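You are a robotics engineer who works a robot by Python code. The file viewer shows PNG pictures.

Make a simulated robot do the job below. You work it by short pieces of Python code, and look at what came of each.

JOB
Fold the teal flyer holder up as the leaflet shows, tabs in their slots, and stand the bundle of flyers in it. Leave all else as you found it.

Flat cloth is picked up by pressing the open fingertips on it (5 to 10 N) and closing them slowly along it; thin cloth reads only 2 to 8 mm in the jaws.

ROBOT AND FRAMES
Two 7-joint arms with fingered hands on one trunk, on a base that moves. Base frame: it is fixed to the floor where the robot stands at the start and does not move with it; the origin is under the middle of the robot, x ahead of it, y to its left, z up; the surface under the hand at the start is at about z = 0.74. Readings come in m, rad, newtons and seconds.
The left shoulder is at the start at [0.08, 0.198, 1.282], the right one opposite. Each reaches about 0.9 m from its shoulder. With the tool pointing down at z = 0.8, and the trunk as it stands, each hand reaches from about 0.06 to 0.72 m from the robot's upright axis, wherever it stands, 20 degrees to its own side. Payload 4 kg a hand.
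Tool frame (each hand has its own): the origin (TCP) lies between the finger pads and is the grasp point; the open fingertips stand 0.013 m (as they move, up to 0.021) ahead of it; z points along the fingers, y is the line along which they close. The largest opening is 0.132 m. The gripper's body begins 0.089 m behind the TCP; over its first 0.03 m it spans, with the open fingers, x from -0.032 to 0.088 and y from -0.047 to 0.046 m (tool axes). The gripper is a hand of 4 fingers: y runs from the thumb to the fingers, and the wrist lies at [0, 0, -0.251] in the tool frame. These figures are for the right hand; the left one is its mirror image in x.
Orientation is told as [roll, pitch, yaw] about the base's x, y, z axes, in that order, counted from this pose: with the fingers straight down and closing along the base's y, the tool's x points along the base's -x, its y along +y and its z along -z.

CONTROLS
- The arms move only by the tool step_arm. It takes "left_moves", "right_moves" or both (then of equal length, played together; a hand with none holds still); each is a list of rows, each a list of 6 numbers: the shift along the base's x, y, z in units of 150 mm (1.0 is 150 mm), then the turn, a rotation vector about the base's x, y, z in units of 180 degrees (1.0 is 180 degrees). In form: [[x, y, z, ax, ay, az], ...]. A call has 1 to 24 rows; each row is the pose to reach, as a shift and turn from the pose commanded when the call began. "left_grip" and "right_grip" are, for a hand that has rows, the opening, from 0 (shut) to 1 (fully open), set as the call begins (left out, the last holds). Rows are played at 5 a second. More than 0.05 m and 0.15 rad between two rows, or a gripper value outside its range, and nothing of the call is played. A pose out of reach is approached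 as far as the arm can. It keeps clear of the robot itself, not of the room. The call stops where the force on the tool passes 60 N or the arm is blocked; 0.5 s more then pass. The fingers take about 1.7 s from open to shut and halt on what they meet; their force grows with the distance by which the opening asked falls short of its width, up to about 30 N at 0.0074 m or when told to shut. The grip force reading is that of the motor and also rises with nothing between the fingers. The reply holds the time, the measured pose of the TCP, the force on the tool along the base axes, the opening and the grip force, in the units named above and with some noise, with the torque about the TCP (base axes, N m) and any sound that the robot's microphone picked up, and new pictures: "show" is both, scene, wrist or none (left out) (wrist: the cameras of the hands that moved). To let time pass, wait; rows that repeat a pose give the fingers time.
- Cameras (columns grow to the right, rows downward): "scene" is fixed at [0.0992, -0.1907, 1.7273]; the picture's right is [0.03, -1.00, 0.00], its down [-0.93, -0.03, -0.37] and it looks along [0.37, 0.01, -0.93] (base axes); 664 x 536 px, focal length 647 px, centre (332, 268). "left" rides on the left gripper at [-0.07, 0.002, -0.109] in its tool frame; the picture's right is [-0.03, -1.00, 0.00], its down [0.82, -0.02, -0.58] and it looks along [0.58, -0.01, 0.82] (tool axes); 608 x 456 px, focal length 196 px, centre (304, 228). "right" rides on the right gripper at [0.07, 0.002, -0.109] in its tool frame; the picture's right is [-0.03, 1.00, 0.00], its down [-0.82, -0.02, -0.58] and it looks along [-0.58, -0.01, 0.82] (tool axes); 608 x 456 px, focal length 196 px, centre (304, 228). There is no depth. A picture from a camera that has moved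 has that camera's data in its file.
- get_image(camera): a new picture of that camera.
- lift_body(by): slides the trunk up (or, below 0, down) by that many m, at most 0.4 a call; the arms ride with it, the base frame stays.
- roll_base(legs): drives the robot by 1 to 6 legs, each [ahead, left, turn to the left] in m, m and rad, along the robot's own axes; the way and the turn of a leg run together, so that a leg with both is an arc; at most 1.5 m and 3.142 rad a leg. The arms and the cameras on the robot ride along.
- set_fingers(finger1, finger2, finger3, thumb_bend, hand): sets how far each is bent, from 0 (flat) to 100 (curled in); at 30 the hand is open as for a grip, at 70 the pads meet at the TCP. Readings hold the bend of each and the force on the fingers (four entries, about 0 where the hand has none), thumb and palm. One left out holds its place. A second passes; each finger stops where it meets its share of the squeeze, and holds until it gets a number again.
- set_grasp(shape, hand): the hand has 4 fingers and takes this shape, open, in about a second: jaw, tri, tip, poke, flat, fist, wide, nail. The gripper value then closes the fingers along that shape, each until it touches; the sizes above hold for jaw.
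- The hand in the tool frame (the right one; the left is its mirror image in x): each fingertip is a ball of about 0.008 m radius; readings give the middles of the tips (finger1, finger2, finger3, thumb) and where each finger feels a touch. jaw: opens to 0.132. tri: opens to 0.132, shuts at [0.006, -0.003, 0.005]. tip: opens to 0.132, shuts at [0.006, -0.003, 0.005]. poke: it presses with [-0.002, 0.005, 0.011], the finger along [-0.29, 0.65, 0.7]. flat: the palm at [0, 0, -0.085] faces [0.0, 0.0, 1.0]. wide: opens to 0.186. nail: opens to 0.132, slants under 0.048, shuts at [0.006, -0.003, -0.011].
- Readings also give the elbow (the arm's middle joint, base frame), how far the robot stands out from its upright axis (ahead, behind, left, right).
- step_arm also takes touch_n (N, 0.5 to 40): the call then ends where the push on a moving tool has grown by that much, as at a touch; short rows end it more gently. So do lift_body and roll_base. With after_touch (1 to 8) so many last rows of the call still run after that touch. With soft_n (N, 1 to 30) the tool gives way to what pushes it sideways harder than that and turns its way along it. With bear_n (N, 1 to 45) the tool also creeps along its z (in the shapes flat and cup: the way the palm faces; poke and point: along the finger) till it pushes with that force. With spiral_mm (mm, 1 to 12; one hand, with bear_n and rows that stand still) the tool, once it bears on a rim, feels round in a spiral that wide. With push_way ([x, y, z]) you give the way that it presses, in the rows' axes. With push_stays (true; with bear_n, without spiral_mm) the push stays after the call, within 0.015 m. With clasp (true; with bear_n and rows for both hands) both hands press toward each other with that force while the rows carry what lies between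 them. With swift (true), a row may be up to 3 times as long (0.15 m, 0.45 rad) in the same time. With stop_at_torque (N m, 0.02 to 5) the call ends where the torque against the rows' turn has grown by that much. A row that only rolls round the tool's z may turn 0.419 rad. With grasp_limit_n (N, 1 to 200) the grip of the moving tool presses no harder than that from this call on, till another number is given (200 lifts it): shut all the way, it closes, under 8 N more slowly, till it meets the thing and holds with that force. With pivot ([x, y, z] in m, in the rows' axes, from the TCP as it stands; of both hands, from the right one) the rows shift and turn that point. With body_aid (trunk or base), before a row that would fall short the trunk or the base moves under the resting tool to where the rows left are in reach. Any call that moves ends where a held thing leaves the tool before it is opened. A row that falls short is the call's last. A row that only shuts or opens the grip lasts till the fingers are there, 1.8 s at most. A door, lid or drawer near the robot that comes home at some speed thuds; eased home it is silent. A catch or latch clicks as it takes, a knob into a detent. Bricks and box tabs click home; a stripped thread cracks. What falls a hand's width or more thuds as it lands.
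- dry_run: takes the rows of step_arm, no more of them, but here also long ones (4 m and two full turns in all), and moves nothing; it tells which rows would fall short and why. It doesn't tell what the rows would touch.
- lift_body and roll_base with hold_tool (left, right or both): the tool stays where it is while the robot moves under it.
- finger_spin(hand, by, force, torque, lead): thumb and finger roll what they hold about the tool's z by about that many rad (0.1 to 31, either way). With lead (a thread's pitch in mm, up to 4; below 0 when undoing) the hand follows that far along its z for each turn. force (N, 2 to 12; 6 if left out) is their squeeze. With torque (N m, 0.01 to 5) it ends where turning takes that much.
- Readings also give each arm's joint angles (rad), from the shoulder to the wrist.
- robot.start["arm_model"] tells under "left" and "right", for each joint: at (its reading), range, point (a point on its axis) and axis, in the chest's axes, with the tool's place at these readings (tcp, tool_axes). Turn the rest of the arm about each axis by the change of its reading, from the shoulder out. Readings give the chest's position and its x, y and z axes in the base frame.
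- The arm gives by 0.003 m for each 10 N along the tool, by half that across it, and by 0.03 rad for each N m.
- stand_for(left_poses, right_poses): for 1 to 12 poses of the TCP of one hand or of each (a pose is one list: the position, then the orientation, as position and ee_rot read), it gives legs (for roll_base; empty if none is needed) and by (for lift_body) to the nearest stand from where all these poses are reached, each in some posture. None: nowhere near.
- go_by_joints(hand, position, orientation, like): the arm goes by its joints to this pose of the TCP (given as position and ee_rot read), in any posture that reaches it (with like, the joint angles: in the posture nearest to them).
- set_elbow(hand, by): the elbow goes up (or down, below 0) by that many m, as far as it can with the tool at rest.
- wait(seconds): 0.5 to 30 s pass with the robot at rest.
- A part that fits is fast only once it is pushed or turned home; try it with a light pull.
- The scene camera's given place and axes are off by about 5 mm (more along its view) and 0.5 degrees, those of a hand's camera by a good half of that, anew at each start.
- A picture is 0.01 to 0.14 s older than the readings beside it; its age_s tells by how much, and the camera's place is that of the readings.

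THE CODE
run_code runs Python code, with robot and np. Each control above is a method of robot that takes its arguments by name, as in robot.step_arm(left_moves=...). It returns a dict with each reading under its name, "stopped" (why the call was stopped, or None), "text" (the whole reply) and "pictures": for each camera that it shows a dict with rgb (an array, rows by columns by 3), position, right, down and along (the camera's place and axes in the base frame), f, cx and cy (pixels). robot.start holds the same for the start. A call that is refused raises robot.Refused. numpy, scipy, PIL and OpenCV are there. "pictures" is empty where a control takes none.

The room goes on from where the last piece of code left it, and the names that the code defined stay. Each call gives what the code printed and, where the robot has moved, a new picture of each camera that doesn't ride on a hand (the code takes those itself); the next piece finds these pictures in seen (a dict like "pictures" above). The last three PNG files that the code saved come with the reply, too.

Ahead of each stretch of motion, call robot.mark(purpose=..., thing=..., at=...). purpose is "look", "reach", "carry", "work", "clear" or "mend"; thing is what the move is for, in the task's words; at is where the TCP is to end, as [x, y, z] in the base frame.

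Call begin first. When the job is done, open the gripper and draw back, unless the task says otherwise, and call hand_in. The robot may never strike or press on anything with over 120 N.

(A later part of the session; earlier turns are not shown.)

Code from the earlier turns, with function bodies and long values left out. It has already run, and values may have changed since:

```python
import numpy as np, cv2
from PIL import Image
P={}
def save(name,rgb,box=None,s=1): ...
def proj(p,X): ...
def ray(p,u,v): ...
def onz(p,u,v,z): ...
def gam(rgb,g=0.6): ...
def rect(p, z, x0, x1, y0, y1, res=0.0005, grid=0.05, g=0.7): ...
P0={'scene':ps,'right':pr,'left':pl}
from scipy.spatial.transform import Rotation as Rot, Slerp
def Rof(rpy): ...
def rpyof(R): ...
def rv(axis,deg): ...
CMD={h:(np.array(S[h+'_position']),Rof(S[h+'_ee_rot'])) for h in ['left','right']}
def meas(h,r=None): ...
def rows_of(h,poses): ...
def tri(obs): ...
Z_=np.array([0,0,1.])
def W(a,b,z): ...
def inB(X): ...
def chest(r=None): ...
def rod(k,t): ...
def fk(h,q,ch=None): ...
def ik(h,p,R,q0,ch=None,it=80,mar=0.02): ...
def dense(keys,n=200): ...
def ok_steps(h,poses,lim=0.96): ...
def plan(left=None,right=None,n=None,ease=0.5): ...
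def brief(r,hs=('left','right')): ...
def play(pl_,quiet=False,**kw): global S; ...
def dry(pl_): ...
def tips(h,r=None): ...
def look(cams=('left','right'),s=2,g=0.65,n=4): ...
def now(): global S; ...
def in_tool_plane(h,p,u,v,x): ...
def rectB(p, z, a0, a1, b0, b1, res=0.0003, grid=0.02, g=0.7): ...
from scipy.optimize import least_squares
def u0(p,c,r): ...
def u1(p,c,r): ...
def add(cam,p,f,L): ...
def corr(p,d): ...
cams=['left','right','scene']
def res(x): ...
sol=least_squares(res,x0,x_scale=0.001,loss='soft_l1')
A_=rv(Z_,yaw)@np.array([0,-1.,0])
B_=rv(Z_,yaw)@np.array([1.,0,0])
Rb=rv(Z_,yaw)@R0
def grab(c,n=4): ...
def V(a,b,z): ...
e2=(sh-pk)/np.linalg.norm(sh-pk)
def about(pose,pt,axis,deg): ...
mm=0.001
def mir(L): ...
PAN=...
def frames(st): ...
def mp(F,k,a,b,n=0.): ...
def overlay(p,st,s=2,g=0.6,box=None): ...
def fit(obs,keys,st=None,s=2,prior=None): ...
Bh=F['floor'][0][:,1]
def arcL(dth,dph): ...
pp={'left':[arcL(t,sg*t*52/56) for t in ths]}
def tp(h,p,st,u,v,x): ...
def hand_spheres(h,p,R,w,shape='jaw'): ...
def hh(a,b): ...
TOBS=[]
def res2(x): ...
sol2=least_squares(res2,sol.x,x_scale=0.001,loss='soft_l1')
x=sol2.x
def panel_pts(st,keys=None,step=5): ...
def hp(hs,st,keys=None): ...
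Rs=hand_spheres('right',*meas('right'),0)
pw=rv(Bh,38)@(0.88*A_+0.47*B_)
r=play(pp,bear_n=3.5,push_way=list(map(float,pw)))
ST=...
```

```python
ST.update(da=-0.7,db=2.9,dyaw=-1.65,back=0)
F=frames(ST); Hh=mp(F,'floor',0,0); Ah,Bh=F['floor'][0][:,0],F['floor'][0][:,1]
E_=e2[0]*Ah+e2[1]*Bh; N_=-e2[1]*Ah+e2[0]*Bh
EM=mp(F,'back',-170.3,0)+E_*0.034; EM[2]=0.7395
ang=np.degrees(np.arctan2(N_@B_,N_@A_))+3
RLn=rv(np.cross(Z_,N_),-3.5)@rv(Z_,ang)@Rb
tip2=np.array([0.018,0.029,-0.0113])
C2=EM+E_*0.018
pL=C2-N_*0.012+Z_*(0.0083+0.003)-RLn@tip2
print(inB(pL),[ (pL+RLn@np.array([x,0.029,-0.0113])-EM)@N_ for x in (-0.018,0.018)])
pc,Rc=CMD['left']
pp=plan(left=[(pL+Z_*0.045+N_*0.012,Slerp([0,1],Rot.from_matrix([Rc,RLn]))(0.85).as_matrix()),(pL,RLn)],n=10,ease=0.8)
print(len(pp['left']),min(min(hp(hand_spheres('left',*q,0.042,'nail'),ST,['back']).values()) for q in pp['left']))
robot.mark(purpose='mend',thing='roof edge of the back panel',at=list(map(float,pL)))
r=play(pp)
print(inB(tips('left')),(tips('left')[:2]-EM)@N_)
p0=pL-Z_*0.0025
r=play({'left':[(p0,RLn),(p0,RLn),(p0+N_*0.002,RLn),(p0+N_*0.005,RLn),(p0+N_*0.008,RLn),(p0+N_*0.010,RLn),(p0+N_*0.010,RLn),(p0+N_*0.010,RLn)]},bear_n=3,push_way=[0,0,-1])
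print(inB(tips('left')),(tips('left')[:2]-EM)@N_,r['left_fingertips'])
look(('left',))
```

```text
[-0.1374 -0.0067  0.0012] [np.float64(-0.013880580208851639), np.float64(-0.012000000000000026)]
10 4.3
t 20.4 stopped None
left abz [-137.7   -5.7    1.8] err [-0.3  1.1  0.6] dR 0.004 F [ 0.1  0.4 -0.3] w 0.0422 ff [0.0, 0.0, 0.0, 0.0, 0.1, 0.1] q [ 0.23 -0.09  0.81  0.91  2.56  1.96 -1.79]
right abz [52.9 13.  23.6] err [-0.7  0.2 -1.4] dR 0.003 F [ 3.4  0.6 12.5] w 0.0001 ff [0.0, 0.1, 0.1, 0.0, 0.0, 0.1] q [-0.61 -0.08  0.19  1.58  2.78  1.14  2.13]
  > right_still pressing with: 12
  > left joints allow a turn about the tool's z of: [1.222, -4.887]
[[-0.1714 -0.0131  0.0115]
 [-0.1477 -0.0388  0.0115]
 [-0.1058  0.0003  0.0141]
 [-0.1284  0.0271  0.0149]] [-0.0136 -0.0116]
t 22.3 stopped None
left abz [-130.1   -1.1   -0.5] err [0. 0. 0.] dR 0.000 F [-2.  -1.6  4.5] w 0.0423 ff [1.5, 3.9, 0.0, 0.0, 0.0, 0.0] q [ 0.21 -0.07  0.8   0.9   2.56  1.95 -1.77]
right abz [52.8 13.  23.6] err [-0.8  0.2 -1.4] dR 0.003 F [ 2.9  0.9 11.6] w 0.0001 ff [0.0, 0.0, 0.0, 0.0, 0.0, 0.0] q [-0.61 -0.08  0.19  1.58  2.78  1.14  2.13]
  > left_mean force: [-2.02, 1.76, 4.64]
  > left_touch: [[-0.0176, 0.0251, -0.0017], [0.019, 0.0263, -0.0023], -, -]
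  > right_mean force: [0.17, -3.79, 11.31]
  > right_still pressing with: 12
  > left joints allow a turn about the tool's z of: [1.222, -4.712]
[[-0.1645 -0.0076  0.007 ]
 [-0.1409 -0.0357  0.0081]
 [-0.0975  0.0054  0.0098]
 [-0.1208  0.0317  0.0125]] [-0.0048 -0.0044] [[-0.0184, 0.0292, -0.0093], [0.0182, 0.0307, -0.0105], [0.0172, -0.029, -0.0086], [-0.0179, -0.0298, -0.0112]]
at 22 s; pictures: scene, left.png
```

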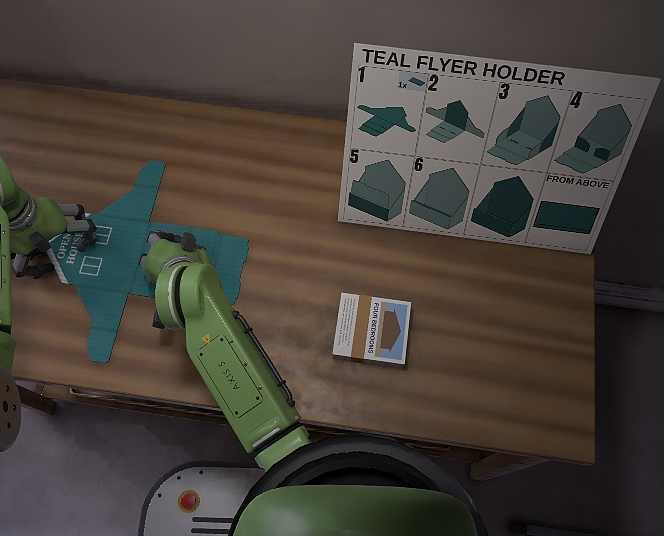

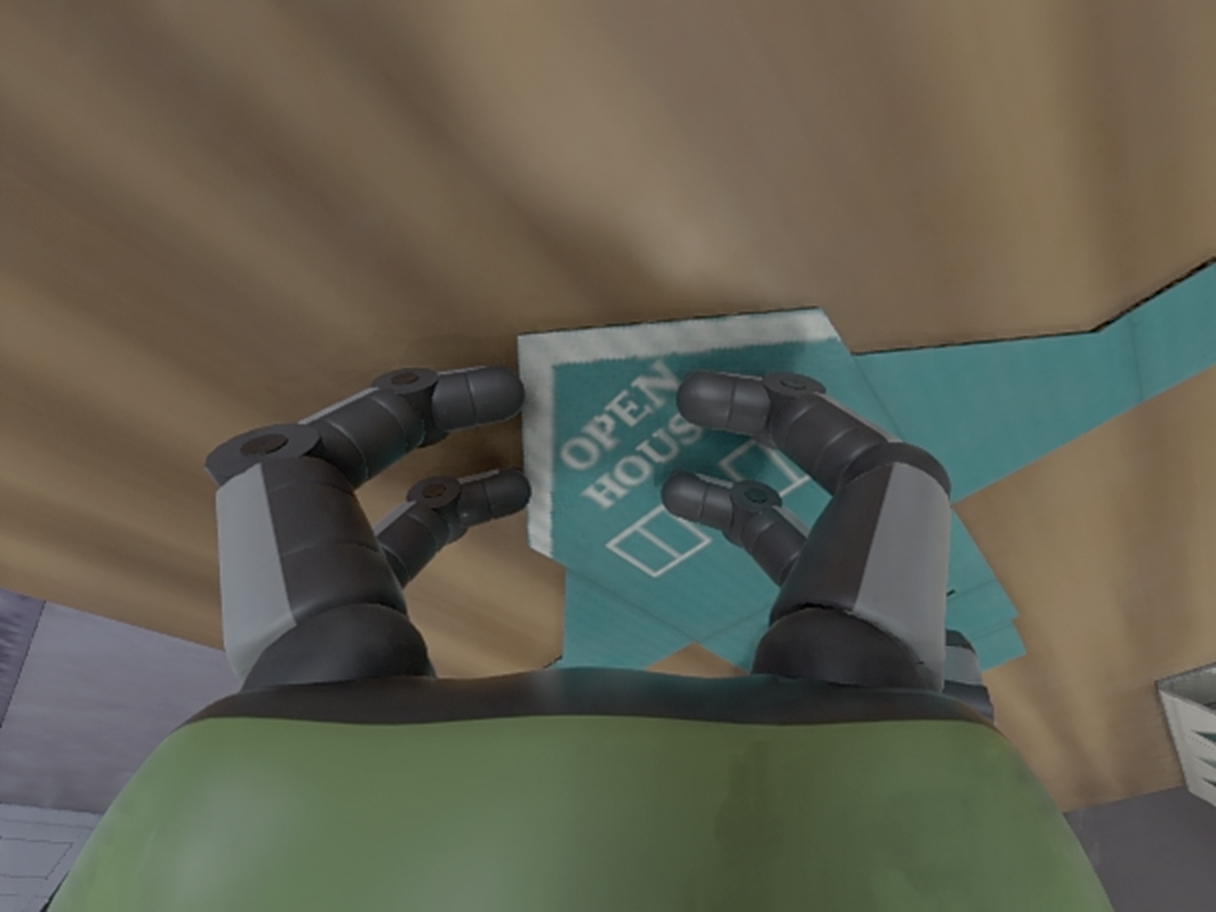

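```python
p1=p0+N_*0.010; p1[2]=CMD['left'][0][2]-0.001; CMD['left']=(p1,RLn)
p2=p1+N_*0.003
robot.mark(purpose='work',thing='raise the edge of the back panel',at=list(map(float,about((p2,RLn),Hh,Bh,7.5)[0])))
r=play({'left':[(p1+N_*0.002,RLn),(p2,RLn)]+[about((p2,RLn),Hh,Bh,t) for t in [1,2.5,4.5,6.3,7.5]]})
print(inB(tips('left')),r['left_fingertips'])
look()
```

```text
t 24.2 stopped None
left abz [-130.2    0.7   15.3] err [-3.6 -0.8  0.3] dR 0.006 F [-6.  -2.8  0.1] w 0.0425 ff [0.1, 6.1, 0.0, 0.0, 0.0, 0.1] q [ 0.13 -0.12  0.84  0.95  2.43  1.96 -1.71]
right abz [52.7 13.  23.6] err [-0.9  0.3 -1.4] dR 0.003 F [ 4.4  0.6 11.7] w 0.0001 ff [0.0, 0.1, 0.1, 0.1, 23.7, 0.0] q [-0.61 -0.08  0.19  1.58  2.78  1.14  2.13]
  > left_touch: [-, [0.023, 0.0279, -0.0016], -, -]
  > right_still pressing with: 12
  > right_touch: [-, -, -, [0.0201, -0.0011, 0.0087]]
  > left joints allow a turn about the tool's z of: [1.396, -4.712]
[[-0.1637 -0.0073  0.0293]
 [-0.14   -0.0339  0.025 ]
 [-0.0965  0.007   0.0214]
 [-0.1191  0.0334  0.0272]] [[-0.0176, 0.0306, -0.0116], [0.0182, 0.0307, -0.0105], [0.0172, -0.029, -0.0086], [-0.0179, -0.0298, -0.0112]]
at 24 s; pictures: scene, left.png, right.png
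```

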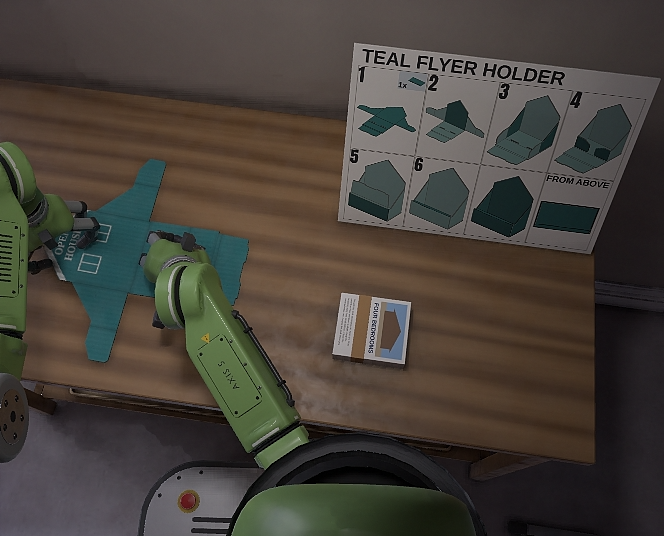

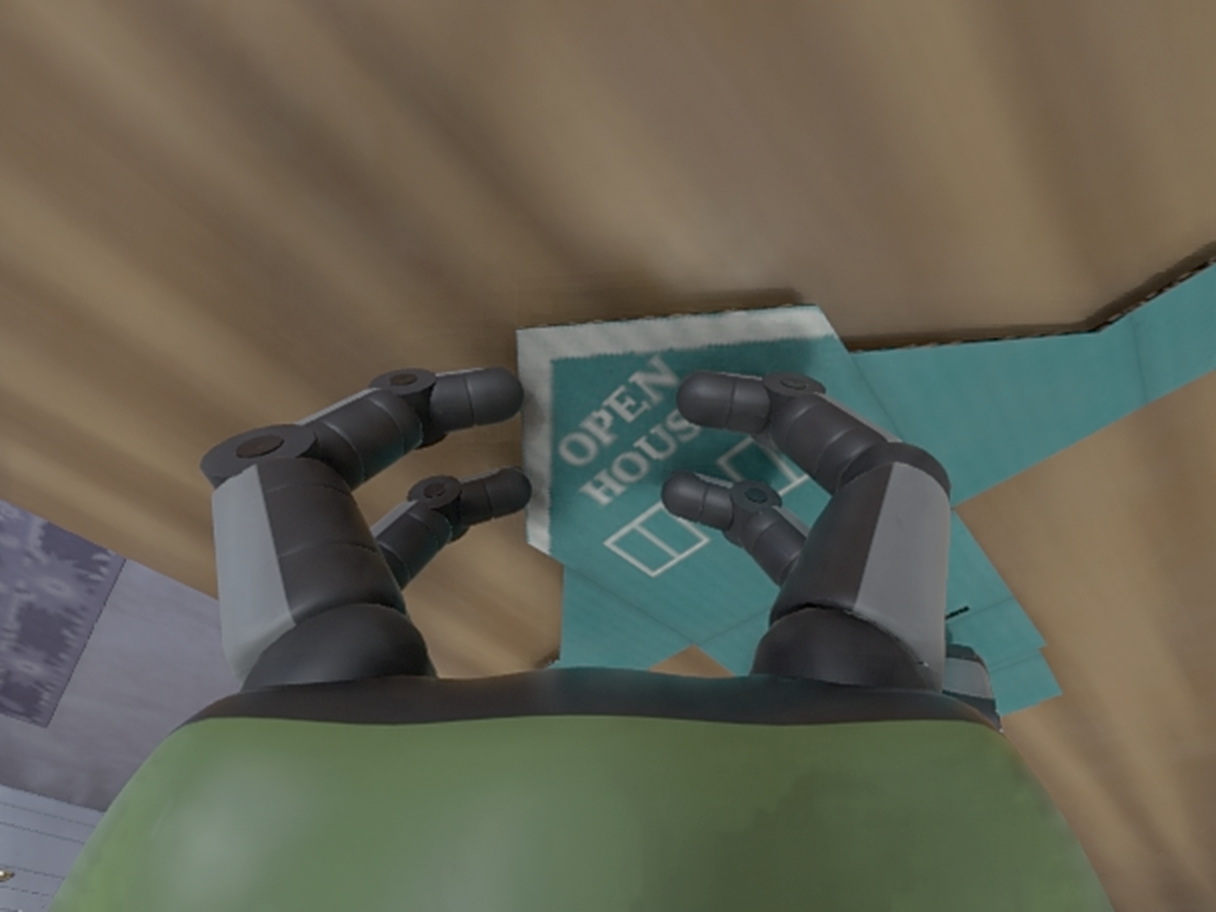

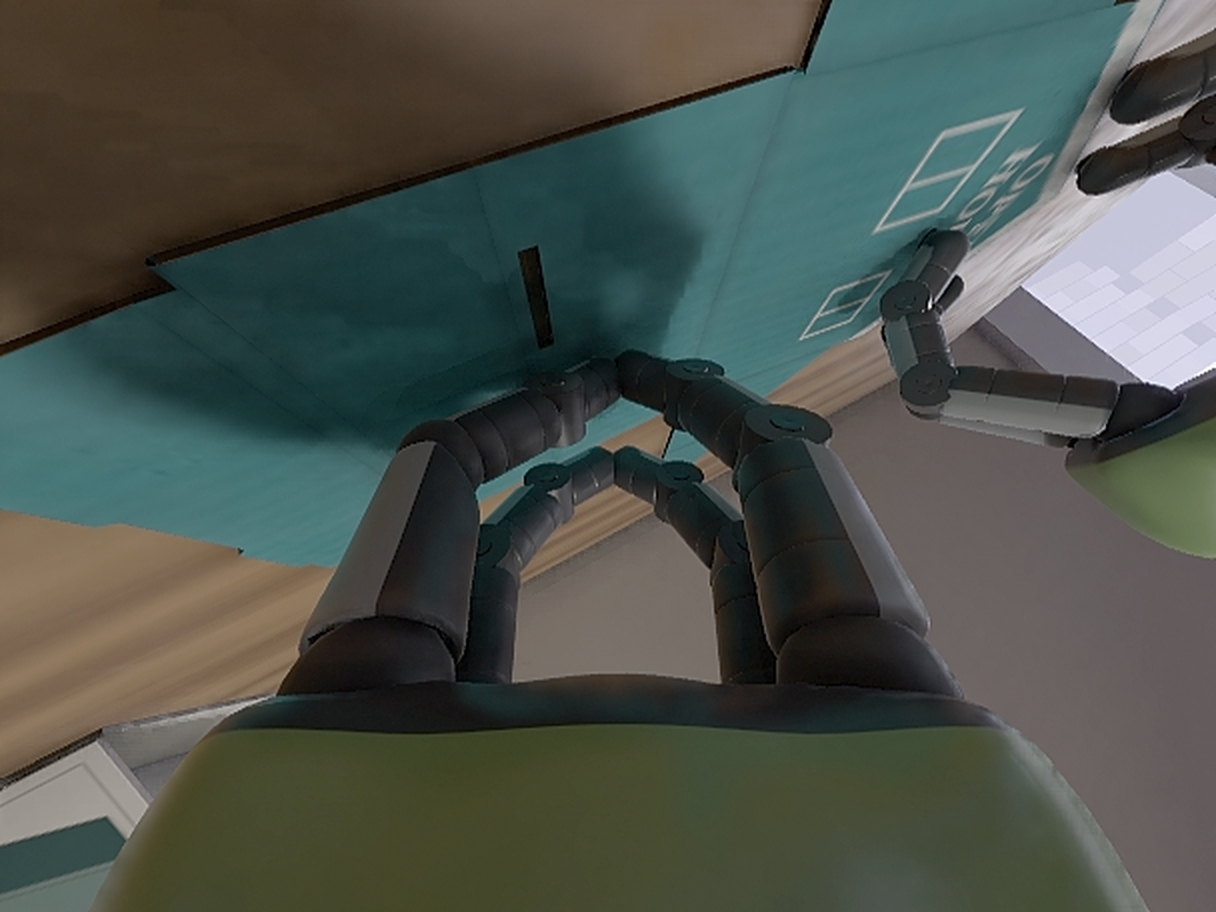

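```python
r=robot.set_fingers(finger1=47,hand='left'); S=r; brief(r)
print(inB(tips('left')),r['left_fingertips'],r['left_bend'])
look()
```

```text
t 25.5 stopped None
left abz [-126.8    1.6   15.9] err [-0.2  0.1  0.9] dR 0.005 F [-1.6  0.5  0. ] w 0.0441 ff [1.6, 0.1, 0.0, 0.1, 0.1, 0.1] q [ 0.13 -0.12  0.84  0.94  2.43  1.96 -1.7 ]
right abz [52.8 13.3 23.6] err [-0.9  0.5 -1.4] dR 0.004 F [ 3.6  0.9 11.4] w 0.0001 ff [0.0, 0.0, 0.0, 0.0, 0.1, 0.0] q [-0.61 -0.08  0.19  1.58  2.78  1.14  2.13]
  > left_mean force: [-1.3, 3.92, 0.08]
  > left_touch: [[-0.0141, 0.0258, 0.0049], -, -, -]
  > right_mean force: [0.31, -4.04, 11.8]
  > right_still pressing with: 12
[[-0.1601 -0.0048  0.022 ]
 [-0.1314 -0.0286  0.0272]
 [-0.0932  0.0082  0.022 ]
 [-0.1172  0.0344  0.0272]] [[-0.0182, 0.0291, -0.0036], [0.0181, 0.0242, -0.0123], [0.0172, -0.029, -0.0086], [-0.0187, -0.0289, -0.0105]] [59.0, 65.0, 61.0, 44.0]
at 25 s; pictures: scene, left.png, right.png
```

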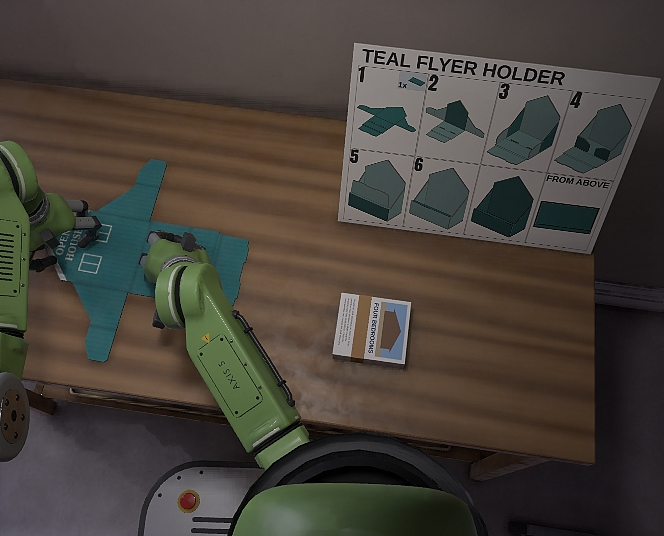

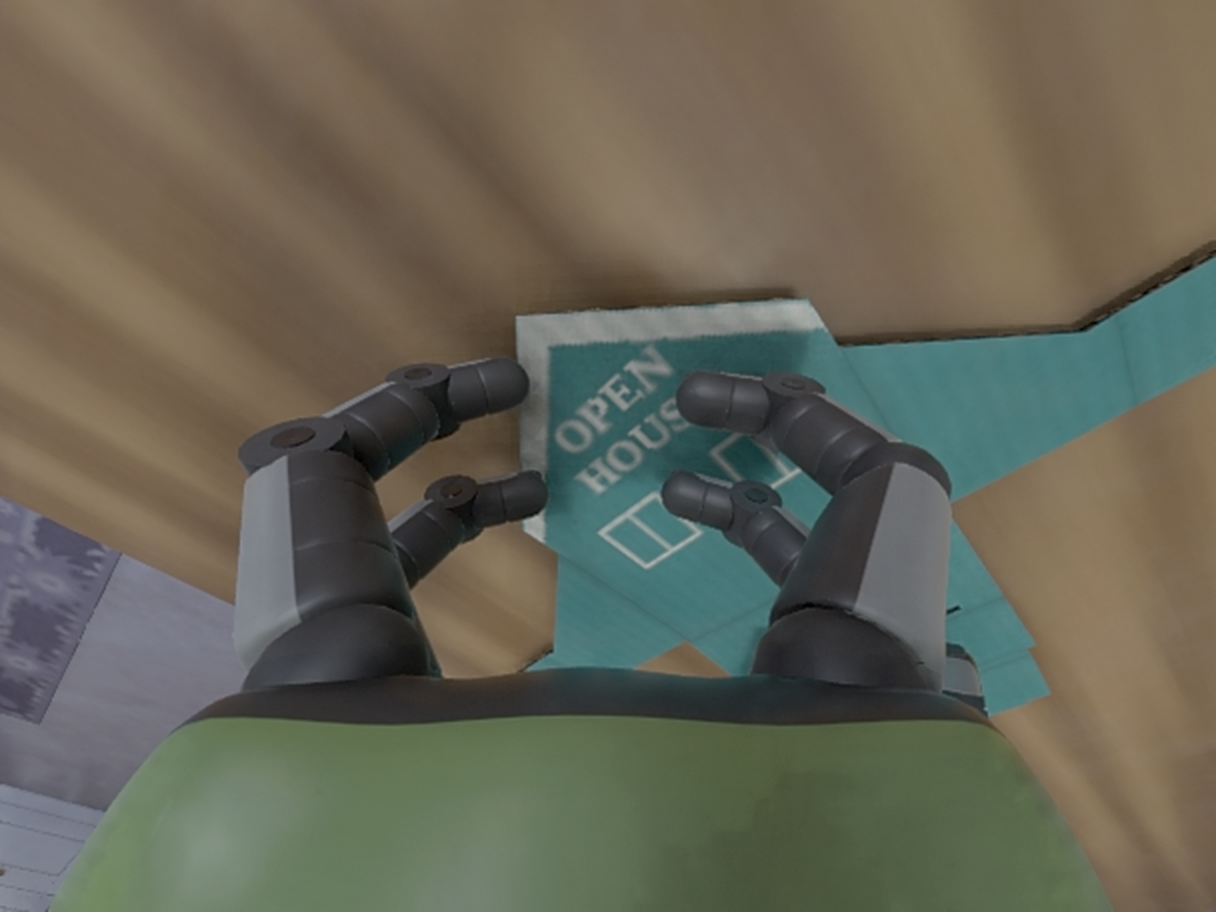

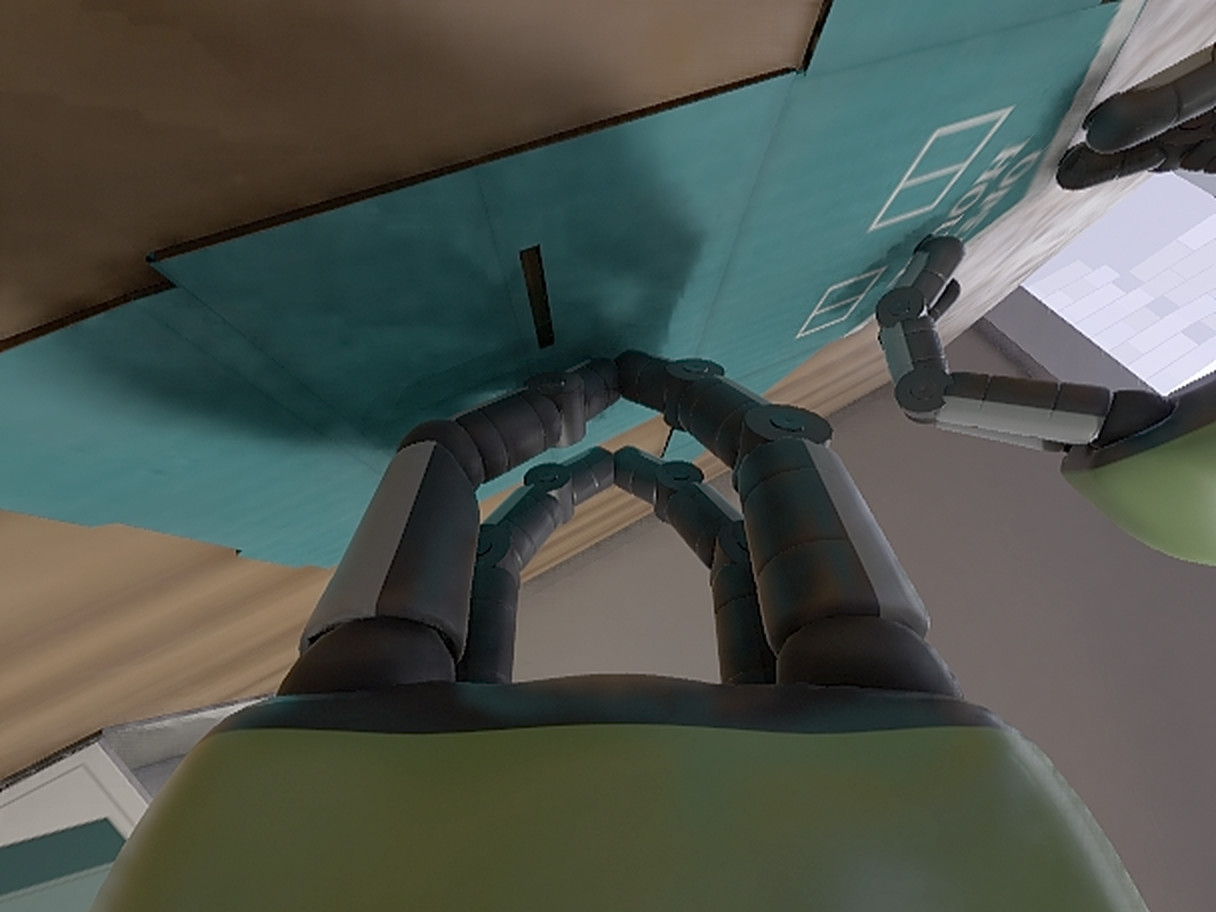

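```python
ST=fit([('right','floor',0,-65.7,797,69),('right','front',117.3,-65.7,151,257),('right','floor',62.3,-48,530,248),('right','floor',62.3,-16.3,545,346),
 ('right','back',-92.5,-43.5,1013,107),('right','back',-61.5,-12.5,871,230),('right','back',-61.5,43.5,798,337),
 ('left','back',-170.3,0,516,316),('left','back',-114.4,64.2,808,298),('left','back',-114.4,-64.2,525,531),('left','front',117.3,65.7,1036,645),('left','floor',0,-65.7,690,645)],['da','db','dyaw','back'])
F=frames(ST); Hh=mp(F,'floor',0,0); Ah,Bh=F['floor'][0][:,0],F['floor'][0][:,1]
pm,Rm=meas('left')
print('edge in tool',Rm.T@(mp(F,'back',-170.3,0)-pm),Rm.T@(mp(F,'back',-114.4,-64.2)-pm))
pc,Rc=CMD['left']
piv=pc+Rc@np.array([-0.0141,0.0258,0.0049]); Nn=-Rc[:,1]
poses=[]
for t,yw,d in [(0.3,0.5,0.001),(1.2,1.8,0.0016),(2.2,3,0.0018),(2.7,3.5,0.0018)]:
    q=about((pc,Rc),piv,Rc[:,2],yw); q=(q[0]+Nn*d,q[1]); poses.append(about(q,Hh,Bh,t))
print('finger2 outward by',(poses[-1][1]@np.array([0.032,0,0])-rv(Bh,2.7)@Rc@np.array([0.032,0,0]))@(-Nn))
r=play({'left':poses}); print(inB(tips('left')),r['left_fingertips'],r['left_bend'])
look(('left',))
```

```text
{'da': -1.3, 'db': 3.3, 'dyaw': -2.5, 'back': 4.9} res [-3.8  0.8  0.6 -0.4 -1.7 -1.9  0.  -1.5 -0.8  1.3 -2.7  0.9 -1.8  0.4 -5.1  0.2 -3.   1.2 -4.5  0.1 -4.7 -1.9 -3.1 -1.9]
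edge in tool [-0.0362  0.0263  0.0045] [0.0486 0.0322 0.0018]
finger2 outward by 0.0019523201211299693
t 26.8 stopped None
left abz [-125.2    0.7   20.6] err [-1.1 -0.2 -0.1] dR 0.005 F [0.6 1.  1.7] w 0.051 ff [0.1, 0.1, 0.0, 0.0, 0.1, 0.0] q [ 0.09 -0.14  0.87  0.96  2.38  1.96 -1.74]
right abz [52.7 13.2 23.5] err [-1.   0.5 -1.5] dR 0.004 F [ 2.3  0.1 10.3] w 0.0001 ff [0.0, 0.0, 0.0, 0.0, 0.0, 0.0] q [-0.61 -0.08  0.19  1.58  2.78  1.14  2.13]
  > right_still pressing with: 12
  > left joints allow a turn about the tool's z of: [1.396, -4.887]
[[-0.1631 -0.0071  0.0246]
 [-0.1311 -0.0292  0.0324]
 [-0.0909  0.0051  0.0249]
 [-0.1115  0.0335  0.031 ]] [[-0.0179, 0.0345, 0.0008], [0.0181, 0.0242, -0.0123], [0.0172, -0.029, -0.0086], [-0.0183, -0.0304, -0.0106]] [54.0, 65.0, 61.0, 44.0]
at 27 s; pictures: scene, left.png
```

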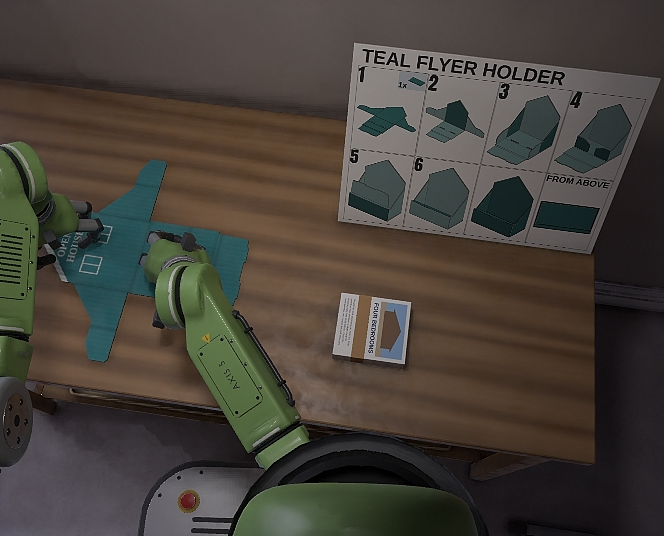

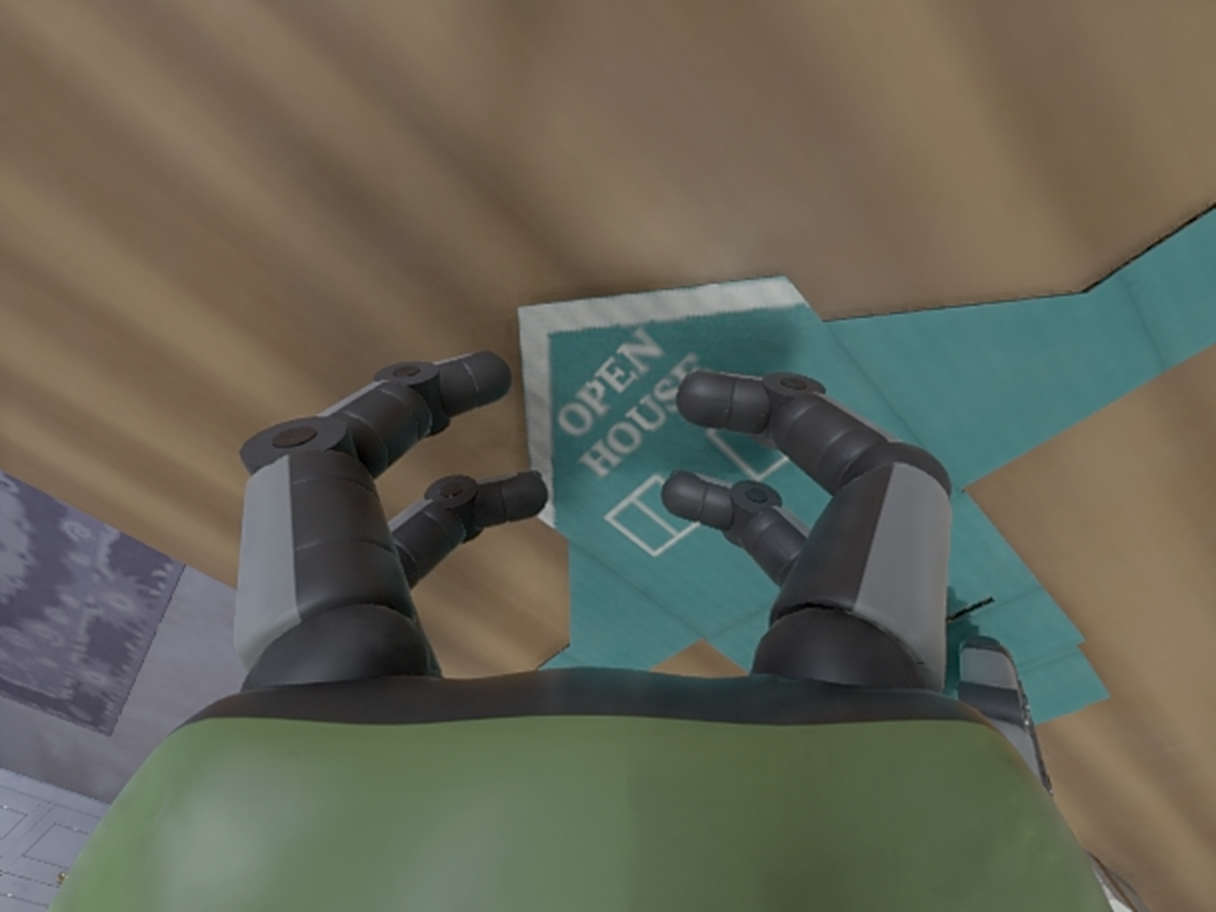

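```python
P['right']=grab('right')
ST['back']=0
ST=fit([('left','back',-170.3,0,519,307),('left','back',-114.4,64.2,783,277),('left','front',117.3,65.7,1085,641),('left','floor',0,-65.7,704,639),('left','floor',0,65.7,967,487)],['da','db','dyaw'])
STl=dict(ST)
ST.update(da=-1.3,db=3.3,dyaw=-2.5)
F=frames(ST); Hh=mp(F,'floor',0,0); Ah,Bh=F['floor'][0][:,0],F['floor'][0][:,1]
E_=e2[0]*Ah+e2[1]*Bh; N_=-e2[1]*Ah+e2[0]*Bh
EM=mp(F,'back',-170.3,0)+E_*0.038; EM[2]=0.7395
print('left-only fit edge offset',(mp(frames(STl),'back',-142.35,-32.1)-EM)@N_)
ang=np.degrees(np.arctan2(N_@B_,N_@A_))+12
Rz=rv(Z_,ang)@Rb
RLn=rv(Rz[:,0],3.5)@Rz
print(RLn[2])
C2=EM+E_*0.018
pL=C2-N_*0.012+Z_*(0.0083+0.004)-RLn@tip2
print(inB(pL),[ (pL+RLn@np.array([x,0.029,-0.0113])-EM)@N_ for x in (-0.018,0.018)], [inB(pL+RLn@np.array([x,-0.029,-0.0113])) for x in (-0.018,0.018)])
```

```text
{'da': 0.0, 'db': 5.0, 'dyaw': -2.1} res [ 0.3 -0.1  0.  -0.5 -0.3 -2.9  1.5  0.3 -0.9  1.2]
left-only fit edge offset 0.0016069814524726233
[ 0.     -0.061  -0.9981]
[-0.141  -0.0062  0.0023] [np.float64(-0.019484820869439343), np.float64(-0.012000000000000037)] [array([-0.1369,  0.027 ,  0.0153]), array([-0.1091,  0.0042,  0.0153])]
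at 27 s; pictures: none, as the robot has not moved
```

```python
pp=plan(left=[(pL+Z_*0.012,RLn)],n=7)
robot.mark(purpose='mend',thing='roof edge of the back panel',at=list(map(float,pL)))
r=play(pp,left_grip=0.32)
print(inB(tips('left')),r['left_fingertips'],r['left_bend'])
look(('left',))
```

```text
t 28.5 stopped None
left abz [-140.9   -5.3   13.8] err [ 0.1  0.9 -0.5] dR 0.007 F [ 0.2 -0.7  0.4] w 0.0422 ff [0.0, 0.1, 0.1, 0.1, 0.0, 0.0] q [ 0.23 -0.11  0.83  0.95  2.53  2.   -1.67]
right abz [52.7 13.1 23.6] err [-0.9  0.4 -1.4] dR 0.004 F [ 3.7  1.7 11.4] w 0.0001 ff [0.0, 0.1, 0.1, 0.0, 0.0, 0.1] q [-0.61 -0.08  0.19  1.58  2.78  1.14  2.13]
  > right_still pressing with: 12
  > left joints allow a turn about the tool's z of: [1.396, -4.712]
[[-0.1744 -0.0166  0.0229]
 [-0.1455 -0.0395  0.0235]
 [-0.1088  0.0045  0.0265]
 [-0.137   0.0279  0.0267]] [[-0.0189, 0.0293, -0.0108], [0.018, 0.0288, -0.0116], [0.0186, -0.0286, -0.0111], [-0.0181, -0.0289, -0.011]] [61.0, 62.0, 62.0, 45.0]
at 29 s; pictures: scene, left.png
```

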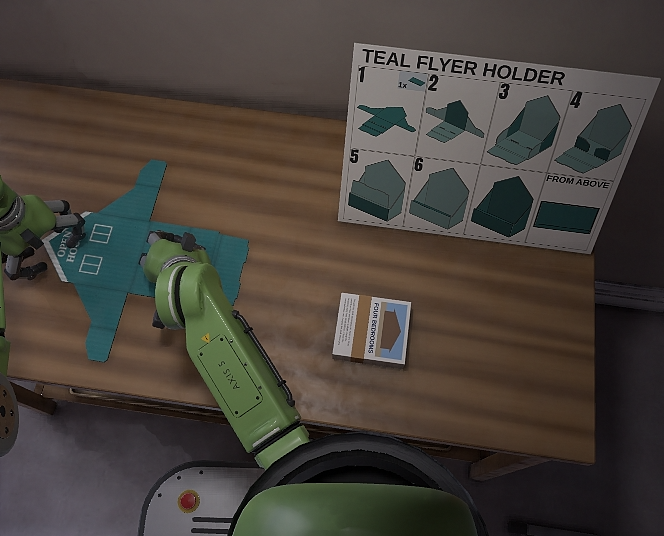

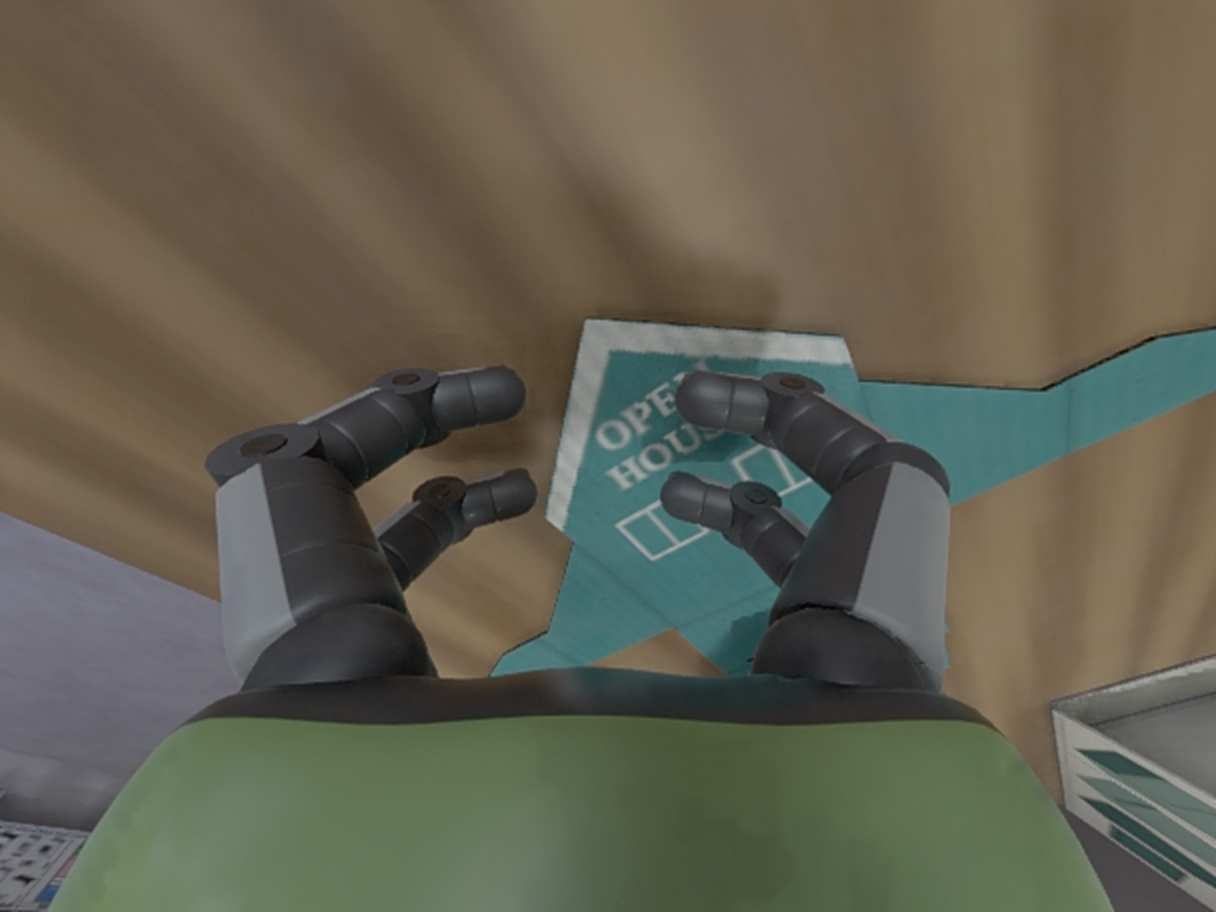

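```python
r=play({'left':[(pL+Z_*0.006,RLn),(pL+Z_*0.001,RLn),(pL-Z_*0.001,RLn)]},quiet=True)
p0=pL-Z_*0.0028
robot.mark(purpose='work',thing='get a nail under the back panel',at=list(map(float,p0+N_*0.0105)))
r=play({'left':[(p0,RLn),(p0+N_*0.002,RLn),(p0+N_*0.005,RLn),(p0+N_*0.008,RLn),(p0+N_*0.0105,RLn),(p0+N_*0.0105,RLn),(p0+N_*0.0105,RLn)]},bear_n=3,push_way=[0,0,-1])
print(inB(tips('left')),(tips('left')[:2]-EM)@N_,r['left_fingertips'])
look(('left',))
```

```text
t 31.4 stopped None
left abz [-133.9    0.7    0.2] err [0. 0. 0.] dR 0.000 F [-1.9 -2.5  3.9] w 0.0426 ff [0.0, 5.4, 0.3, 0.0, 0.0, 0.0] q [ 0.21 -0.06  0.78  0.92  2.56  1.94 -1.62]
right abz [51.3 11.9 24.3] err [-2.3 -0.8 -0.7] dR 0.005 F [ 2.8  1.4 11.1] w 0.0001 ff [0.1, 0.0, 0.0, 0.0, 0.0, 0.1] q [-0.61 -0.07  0.19  1.58  2.78  1.13  2.13]
  > left_mean force: [-1.5, 2.06, 4.62]
  > left_touch: [-, [0.0203, 0.0273, -0.0036], -, -]
  > right_mean force: [0.91, -3.36, 11.2]
  > right_still pressing with: 12
  > left joints allow a turn about the tool's z of: [1.396, -4.712]
[[-0.1675 -0.0104  0.0094]
 [-0.1396 -0.0354  0.0084]
 [-0.1013  0.0111  0.0125]
 [-0.1299  0.0339  0.013 ]] [-0.01   -0.0039] [[-0.0189, 0.0293, -0.0108], [0.0185, 0.031, -0.0102], [0.0185, -0.0294, -0.0107], [-0.0181, -0.0289, -0.011]]
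at 31 s; pictures: scene, left.png
```

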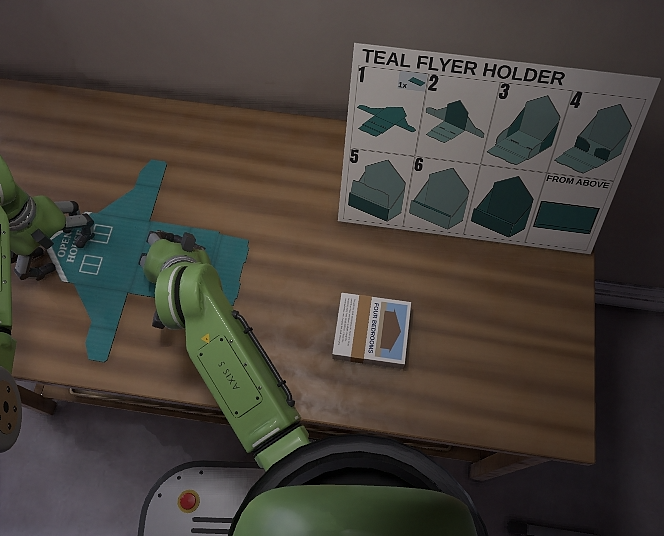

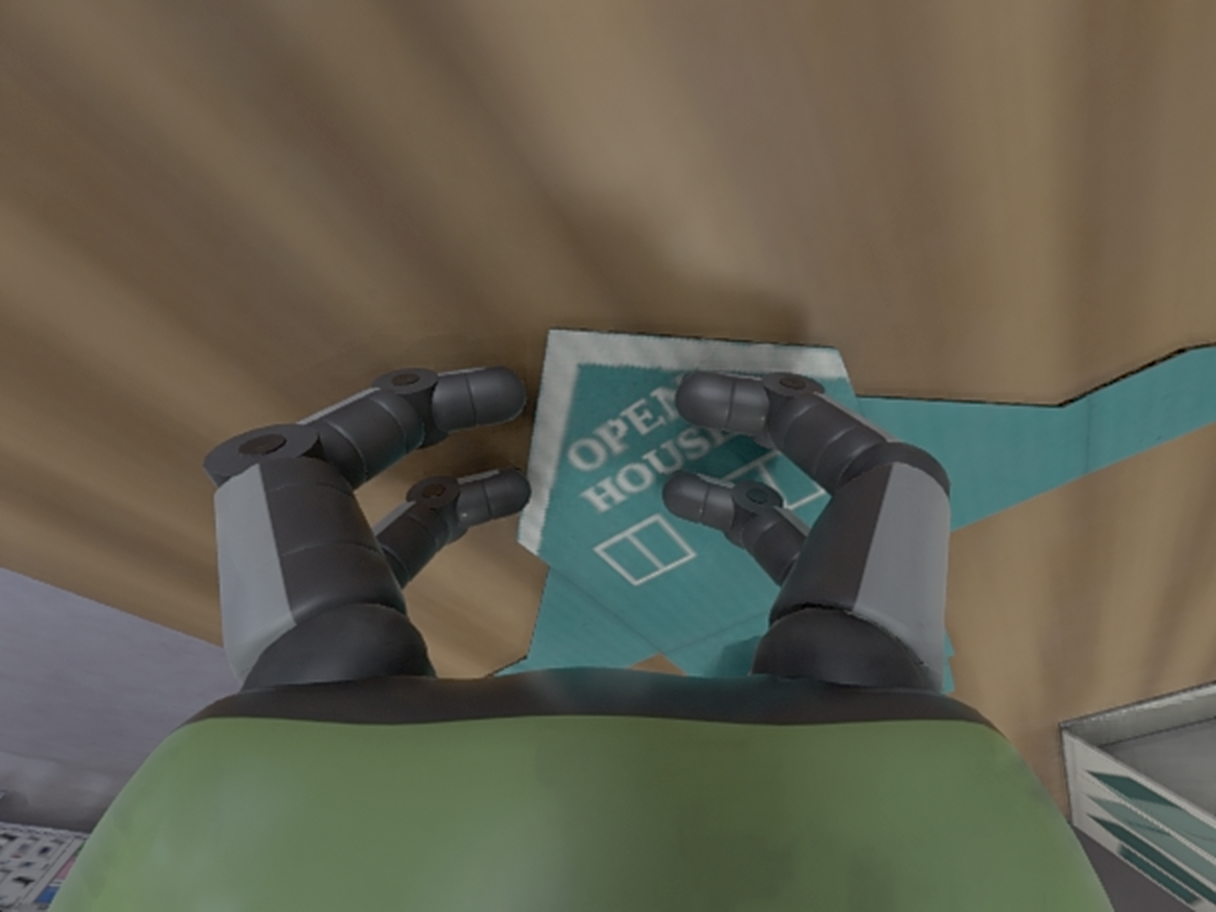

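```python
p1=p0+N_*0.0105; p1[2]=CMD['left'][0][2]-0.001; CMD['left']=(p1,RLn)
p2=p1+N_*0.0027
robot.mark(purpose='work',thing='raise the edge of the back panel',at=list(map(float,about((p2,RLn),Hh,Bh,8)[0])))
r=play({'left':[(p1+N_*0.002,RLn),(p2,RLn)]+[about((p2,RLn),Hh,Bh,t) for t in [1,2.7,4.8,6.7,8]]})
print(inB(tips('left')),r['left_fingertips'])
if r['left_finger forces'][1]>2:
    r=robot.set_fingers(finger1=52,hand='left'); S=r; brief(r)
    print(inB(tips('left')),r['left_fingertips'],r['left_bend'])
look()
```

```text
t 33.3 stopped None
left abz [-133.1    1.6   16.2] err [-3.5 -0.4 -1. ] dR 0.009 F [-7.8 -2.1  0.3] w 0.0435 ff [0.0, 7.4, 0.0, 0.1, 0.0, 0.0] q [ 0.13 -0.12  0.83  0.98  2.42  1.95 -1.56]
right abz [51.4 12.  24.3] err [-2.2 -0.7 -0.7] dR 0.004 F [ 6.   1.2 12. ] w 0.0001 ff [0.0, 0.0, 0.0, 0.1, 23.5, 0.0] q [-0.61 -0.08  0.19  1.58  2.78  1.14  2.13]
  > left_touch: [-, [0.0234, 0.027, -0.0017], -, -]
  > right_still pressing with: 12
  > right_touch: [-, -, -, [0.0201, -0.0007, 0.009]]
  > left joints allow a turn about the tool's z of: [1.571, -4.538]
[[-0.1651 -0.0095  0.0297]
 [-0.1378 -0.0346  0.0247]
 [-0.0991  0.0117  0.024 ]
 [-0.1272  0.0347  0.0287]] [[-0.0189, 0.0293, -0.0108], [0.0185, 0.031, -0.0102], [0.0185, -0.0294, -0.0107], [-0.0181, -0.0289, -0.011]]
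t 34.6 stopped None
left abz [-131.8    2.7   16.2] err [-2.2  0.8 -1. ] dR 0.006 F [-4.2 -0.9 -0.2] w 0.0374 ff [1.9, 2.8, 0.1, 0.0, 0.0, 0.0] q [ 0.12 -0.12  0.83  0.98  2.42  1.95 -1.56]
right abz [51.5 12.1 24.2] err [-2.1 -0.6 -0.8] dR 0.004 F [ 3.7  1.8 11.9] w 0.0001 ff [0.0, 0.2, 0.0, 0.0, 0.1, 0.0] q [-0.61 -0.08  0.19  1.58  2.78  1.14  2.13]
  > left_mean force: [-1.27, 5.9, 0.09]
  > left_touch: [[-0.0146, 0.0189, 0.0022], [0.0232, 0.0279, -0.0023], -, -]
  > right_mean force: [0.53, -4.35, 11.62]
  > right_still pressing with: 12
[[-0.1593 -0.0043  0.0244]
 [-0.1364 -0.0335  0.0248]
 [-0.0978  0.013   0.0241]
 [-0.1261  0.0359  0.0286]] [[-0.0175, 0.0231, -0.0057], [0.0185, 0.031, -0.0102], [0.0185, -0.0294, -0.0107], [-0.0181, -0.0289, -0.011]] [64.0, 59.0, 61.0, 44.0]
at 35 s; pictures: scene, left.png, right.png
```

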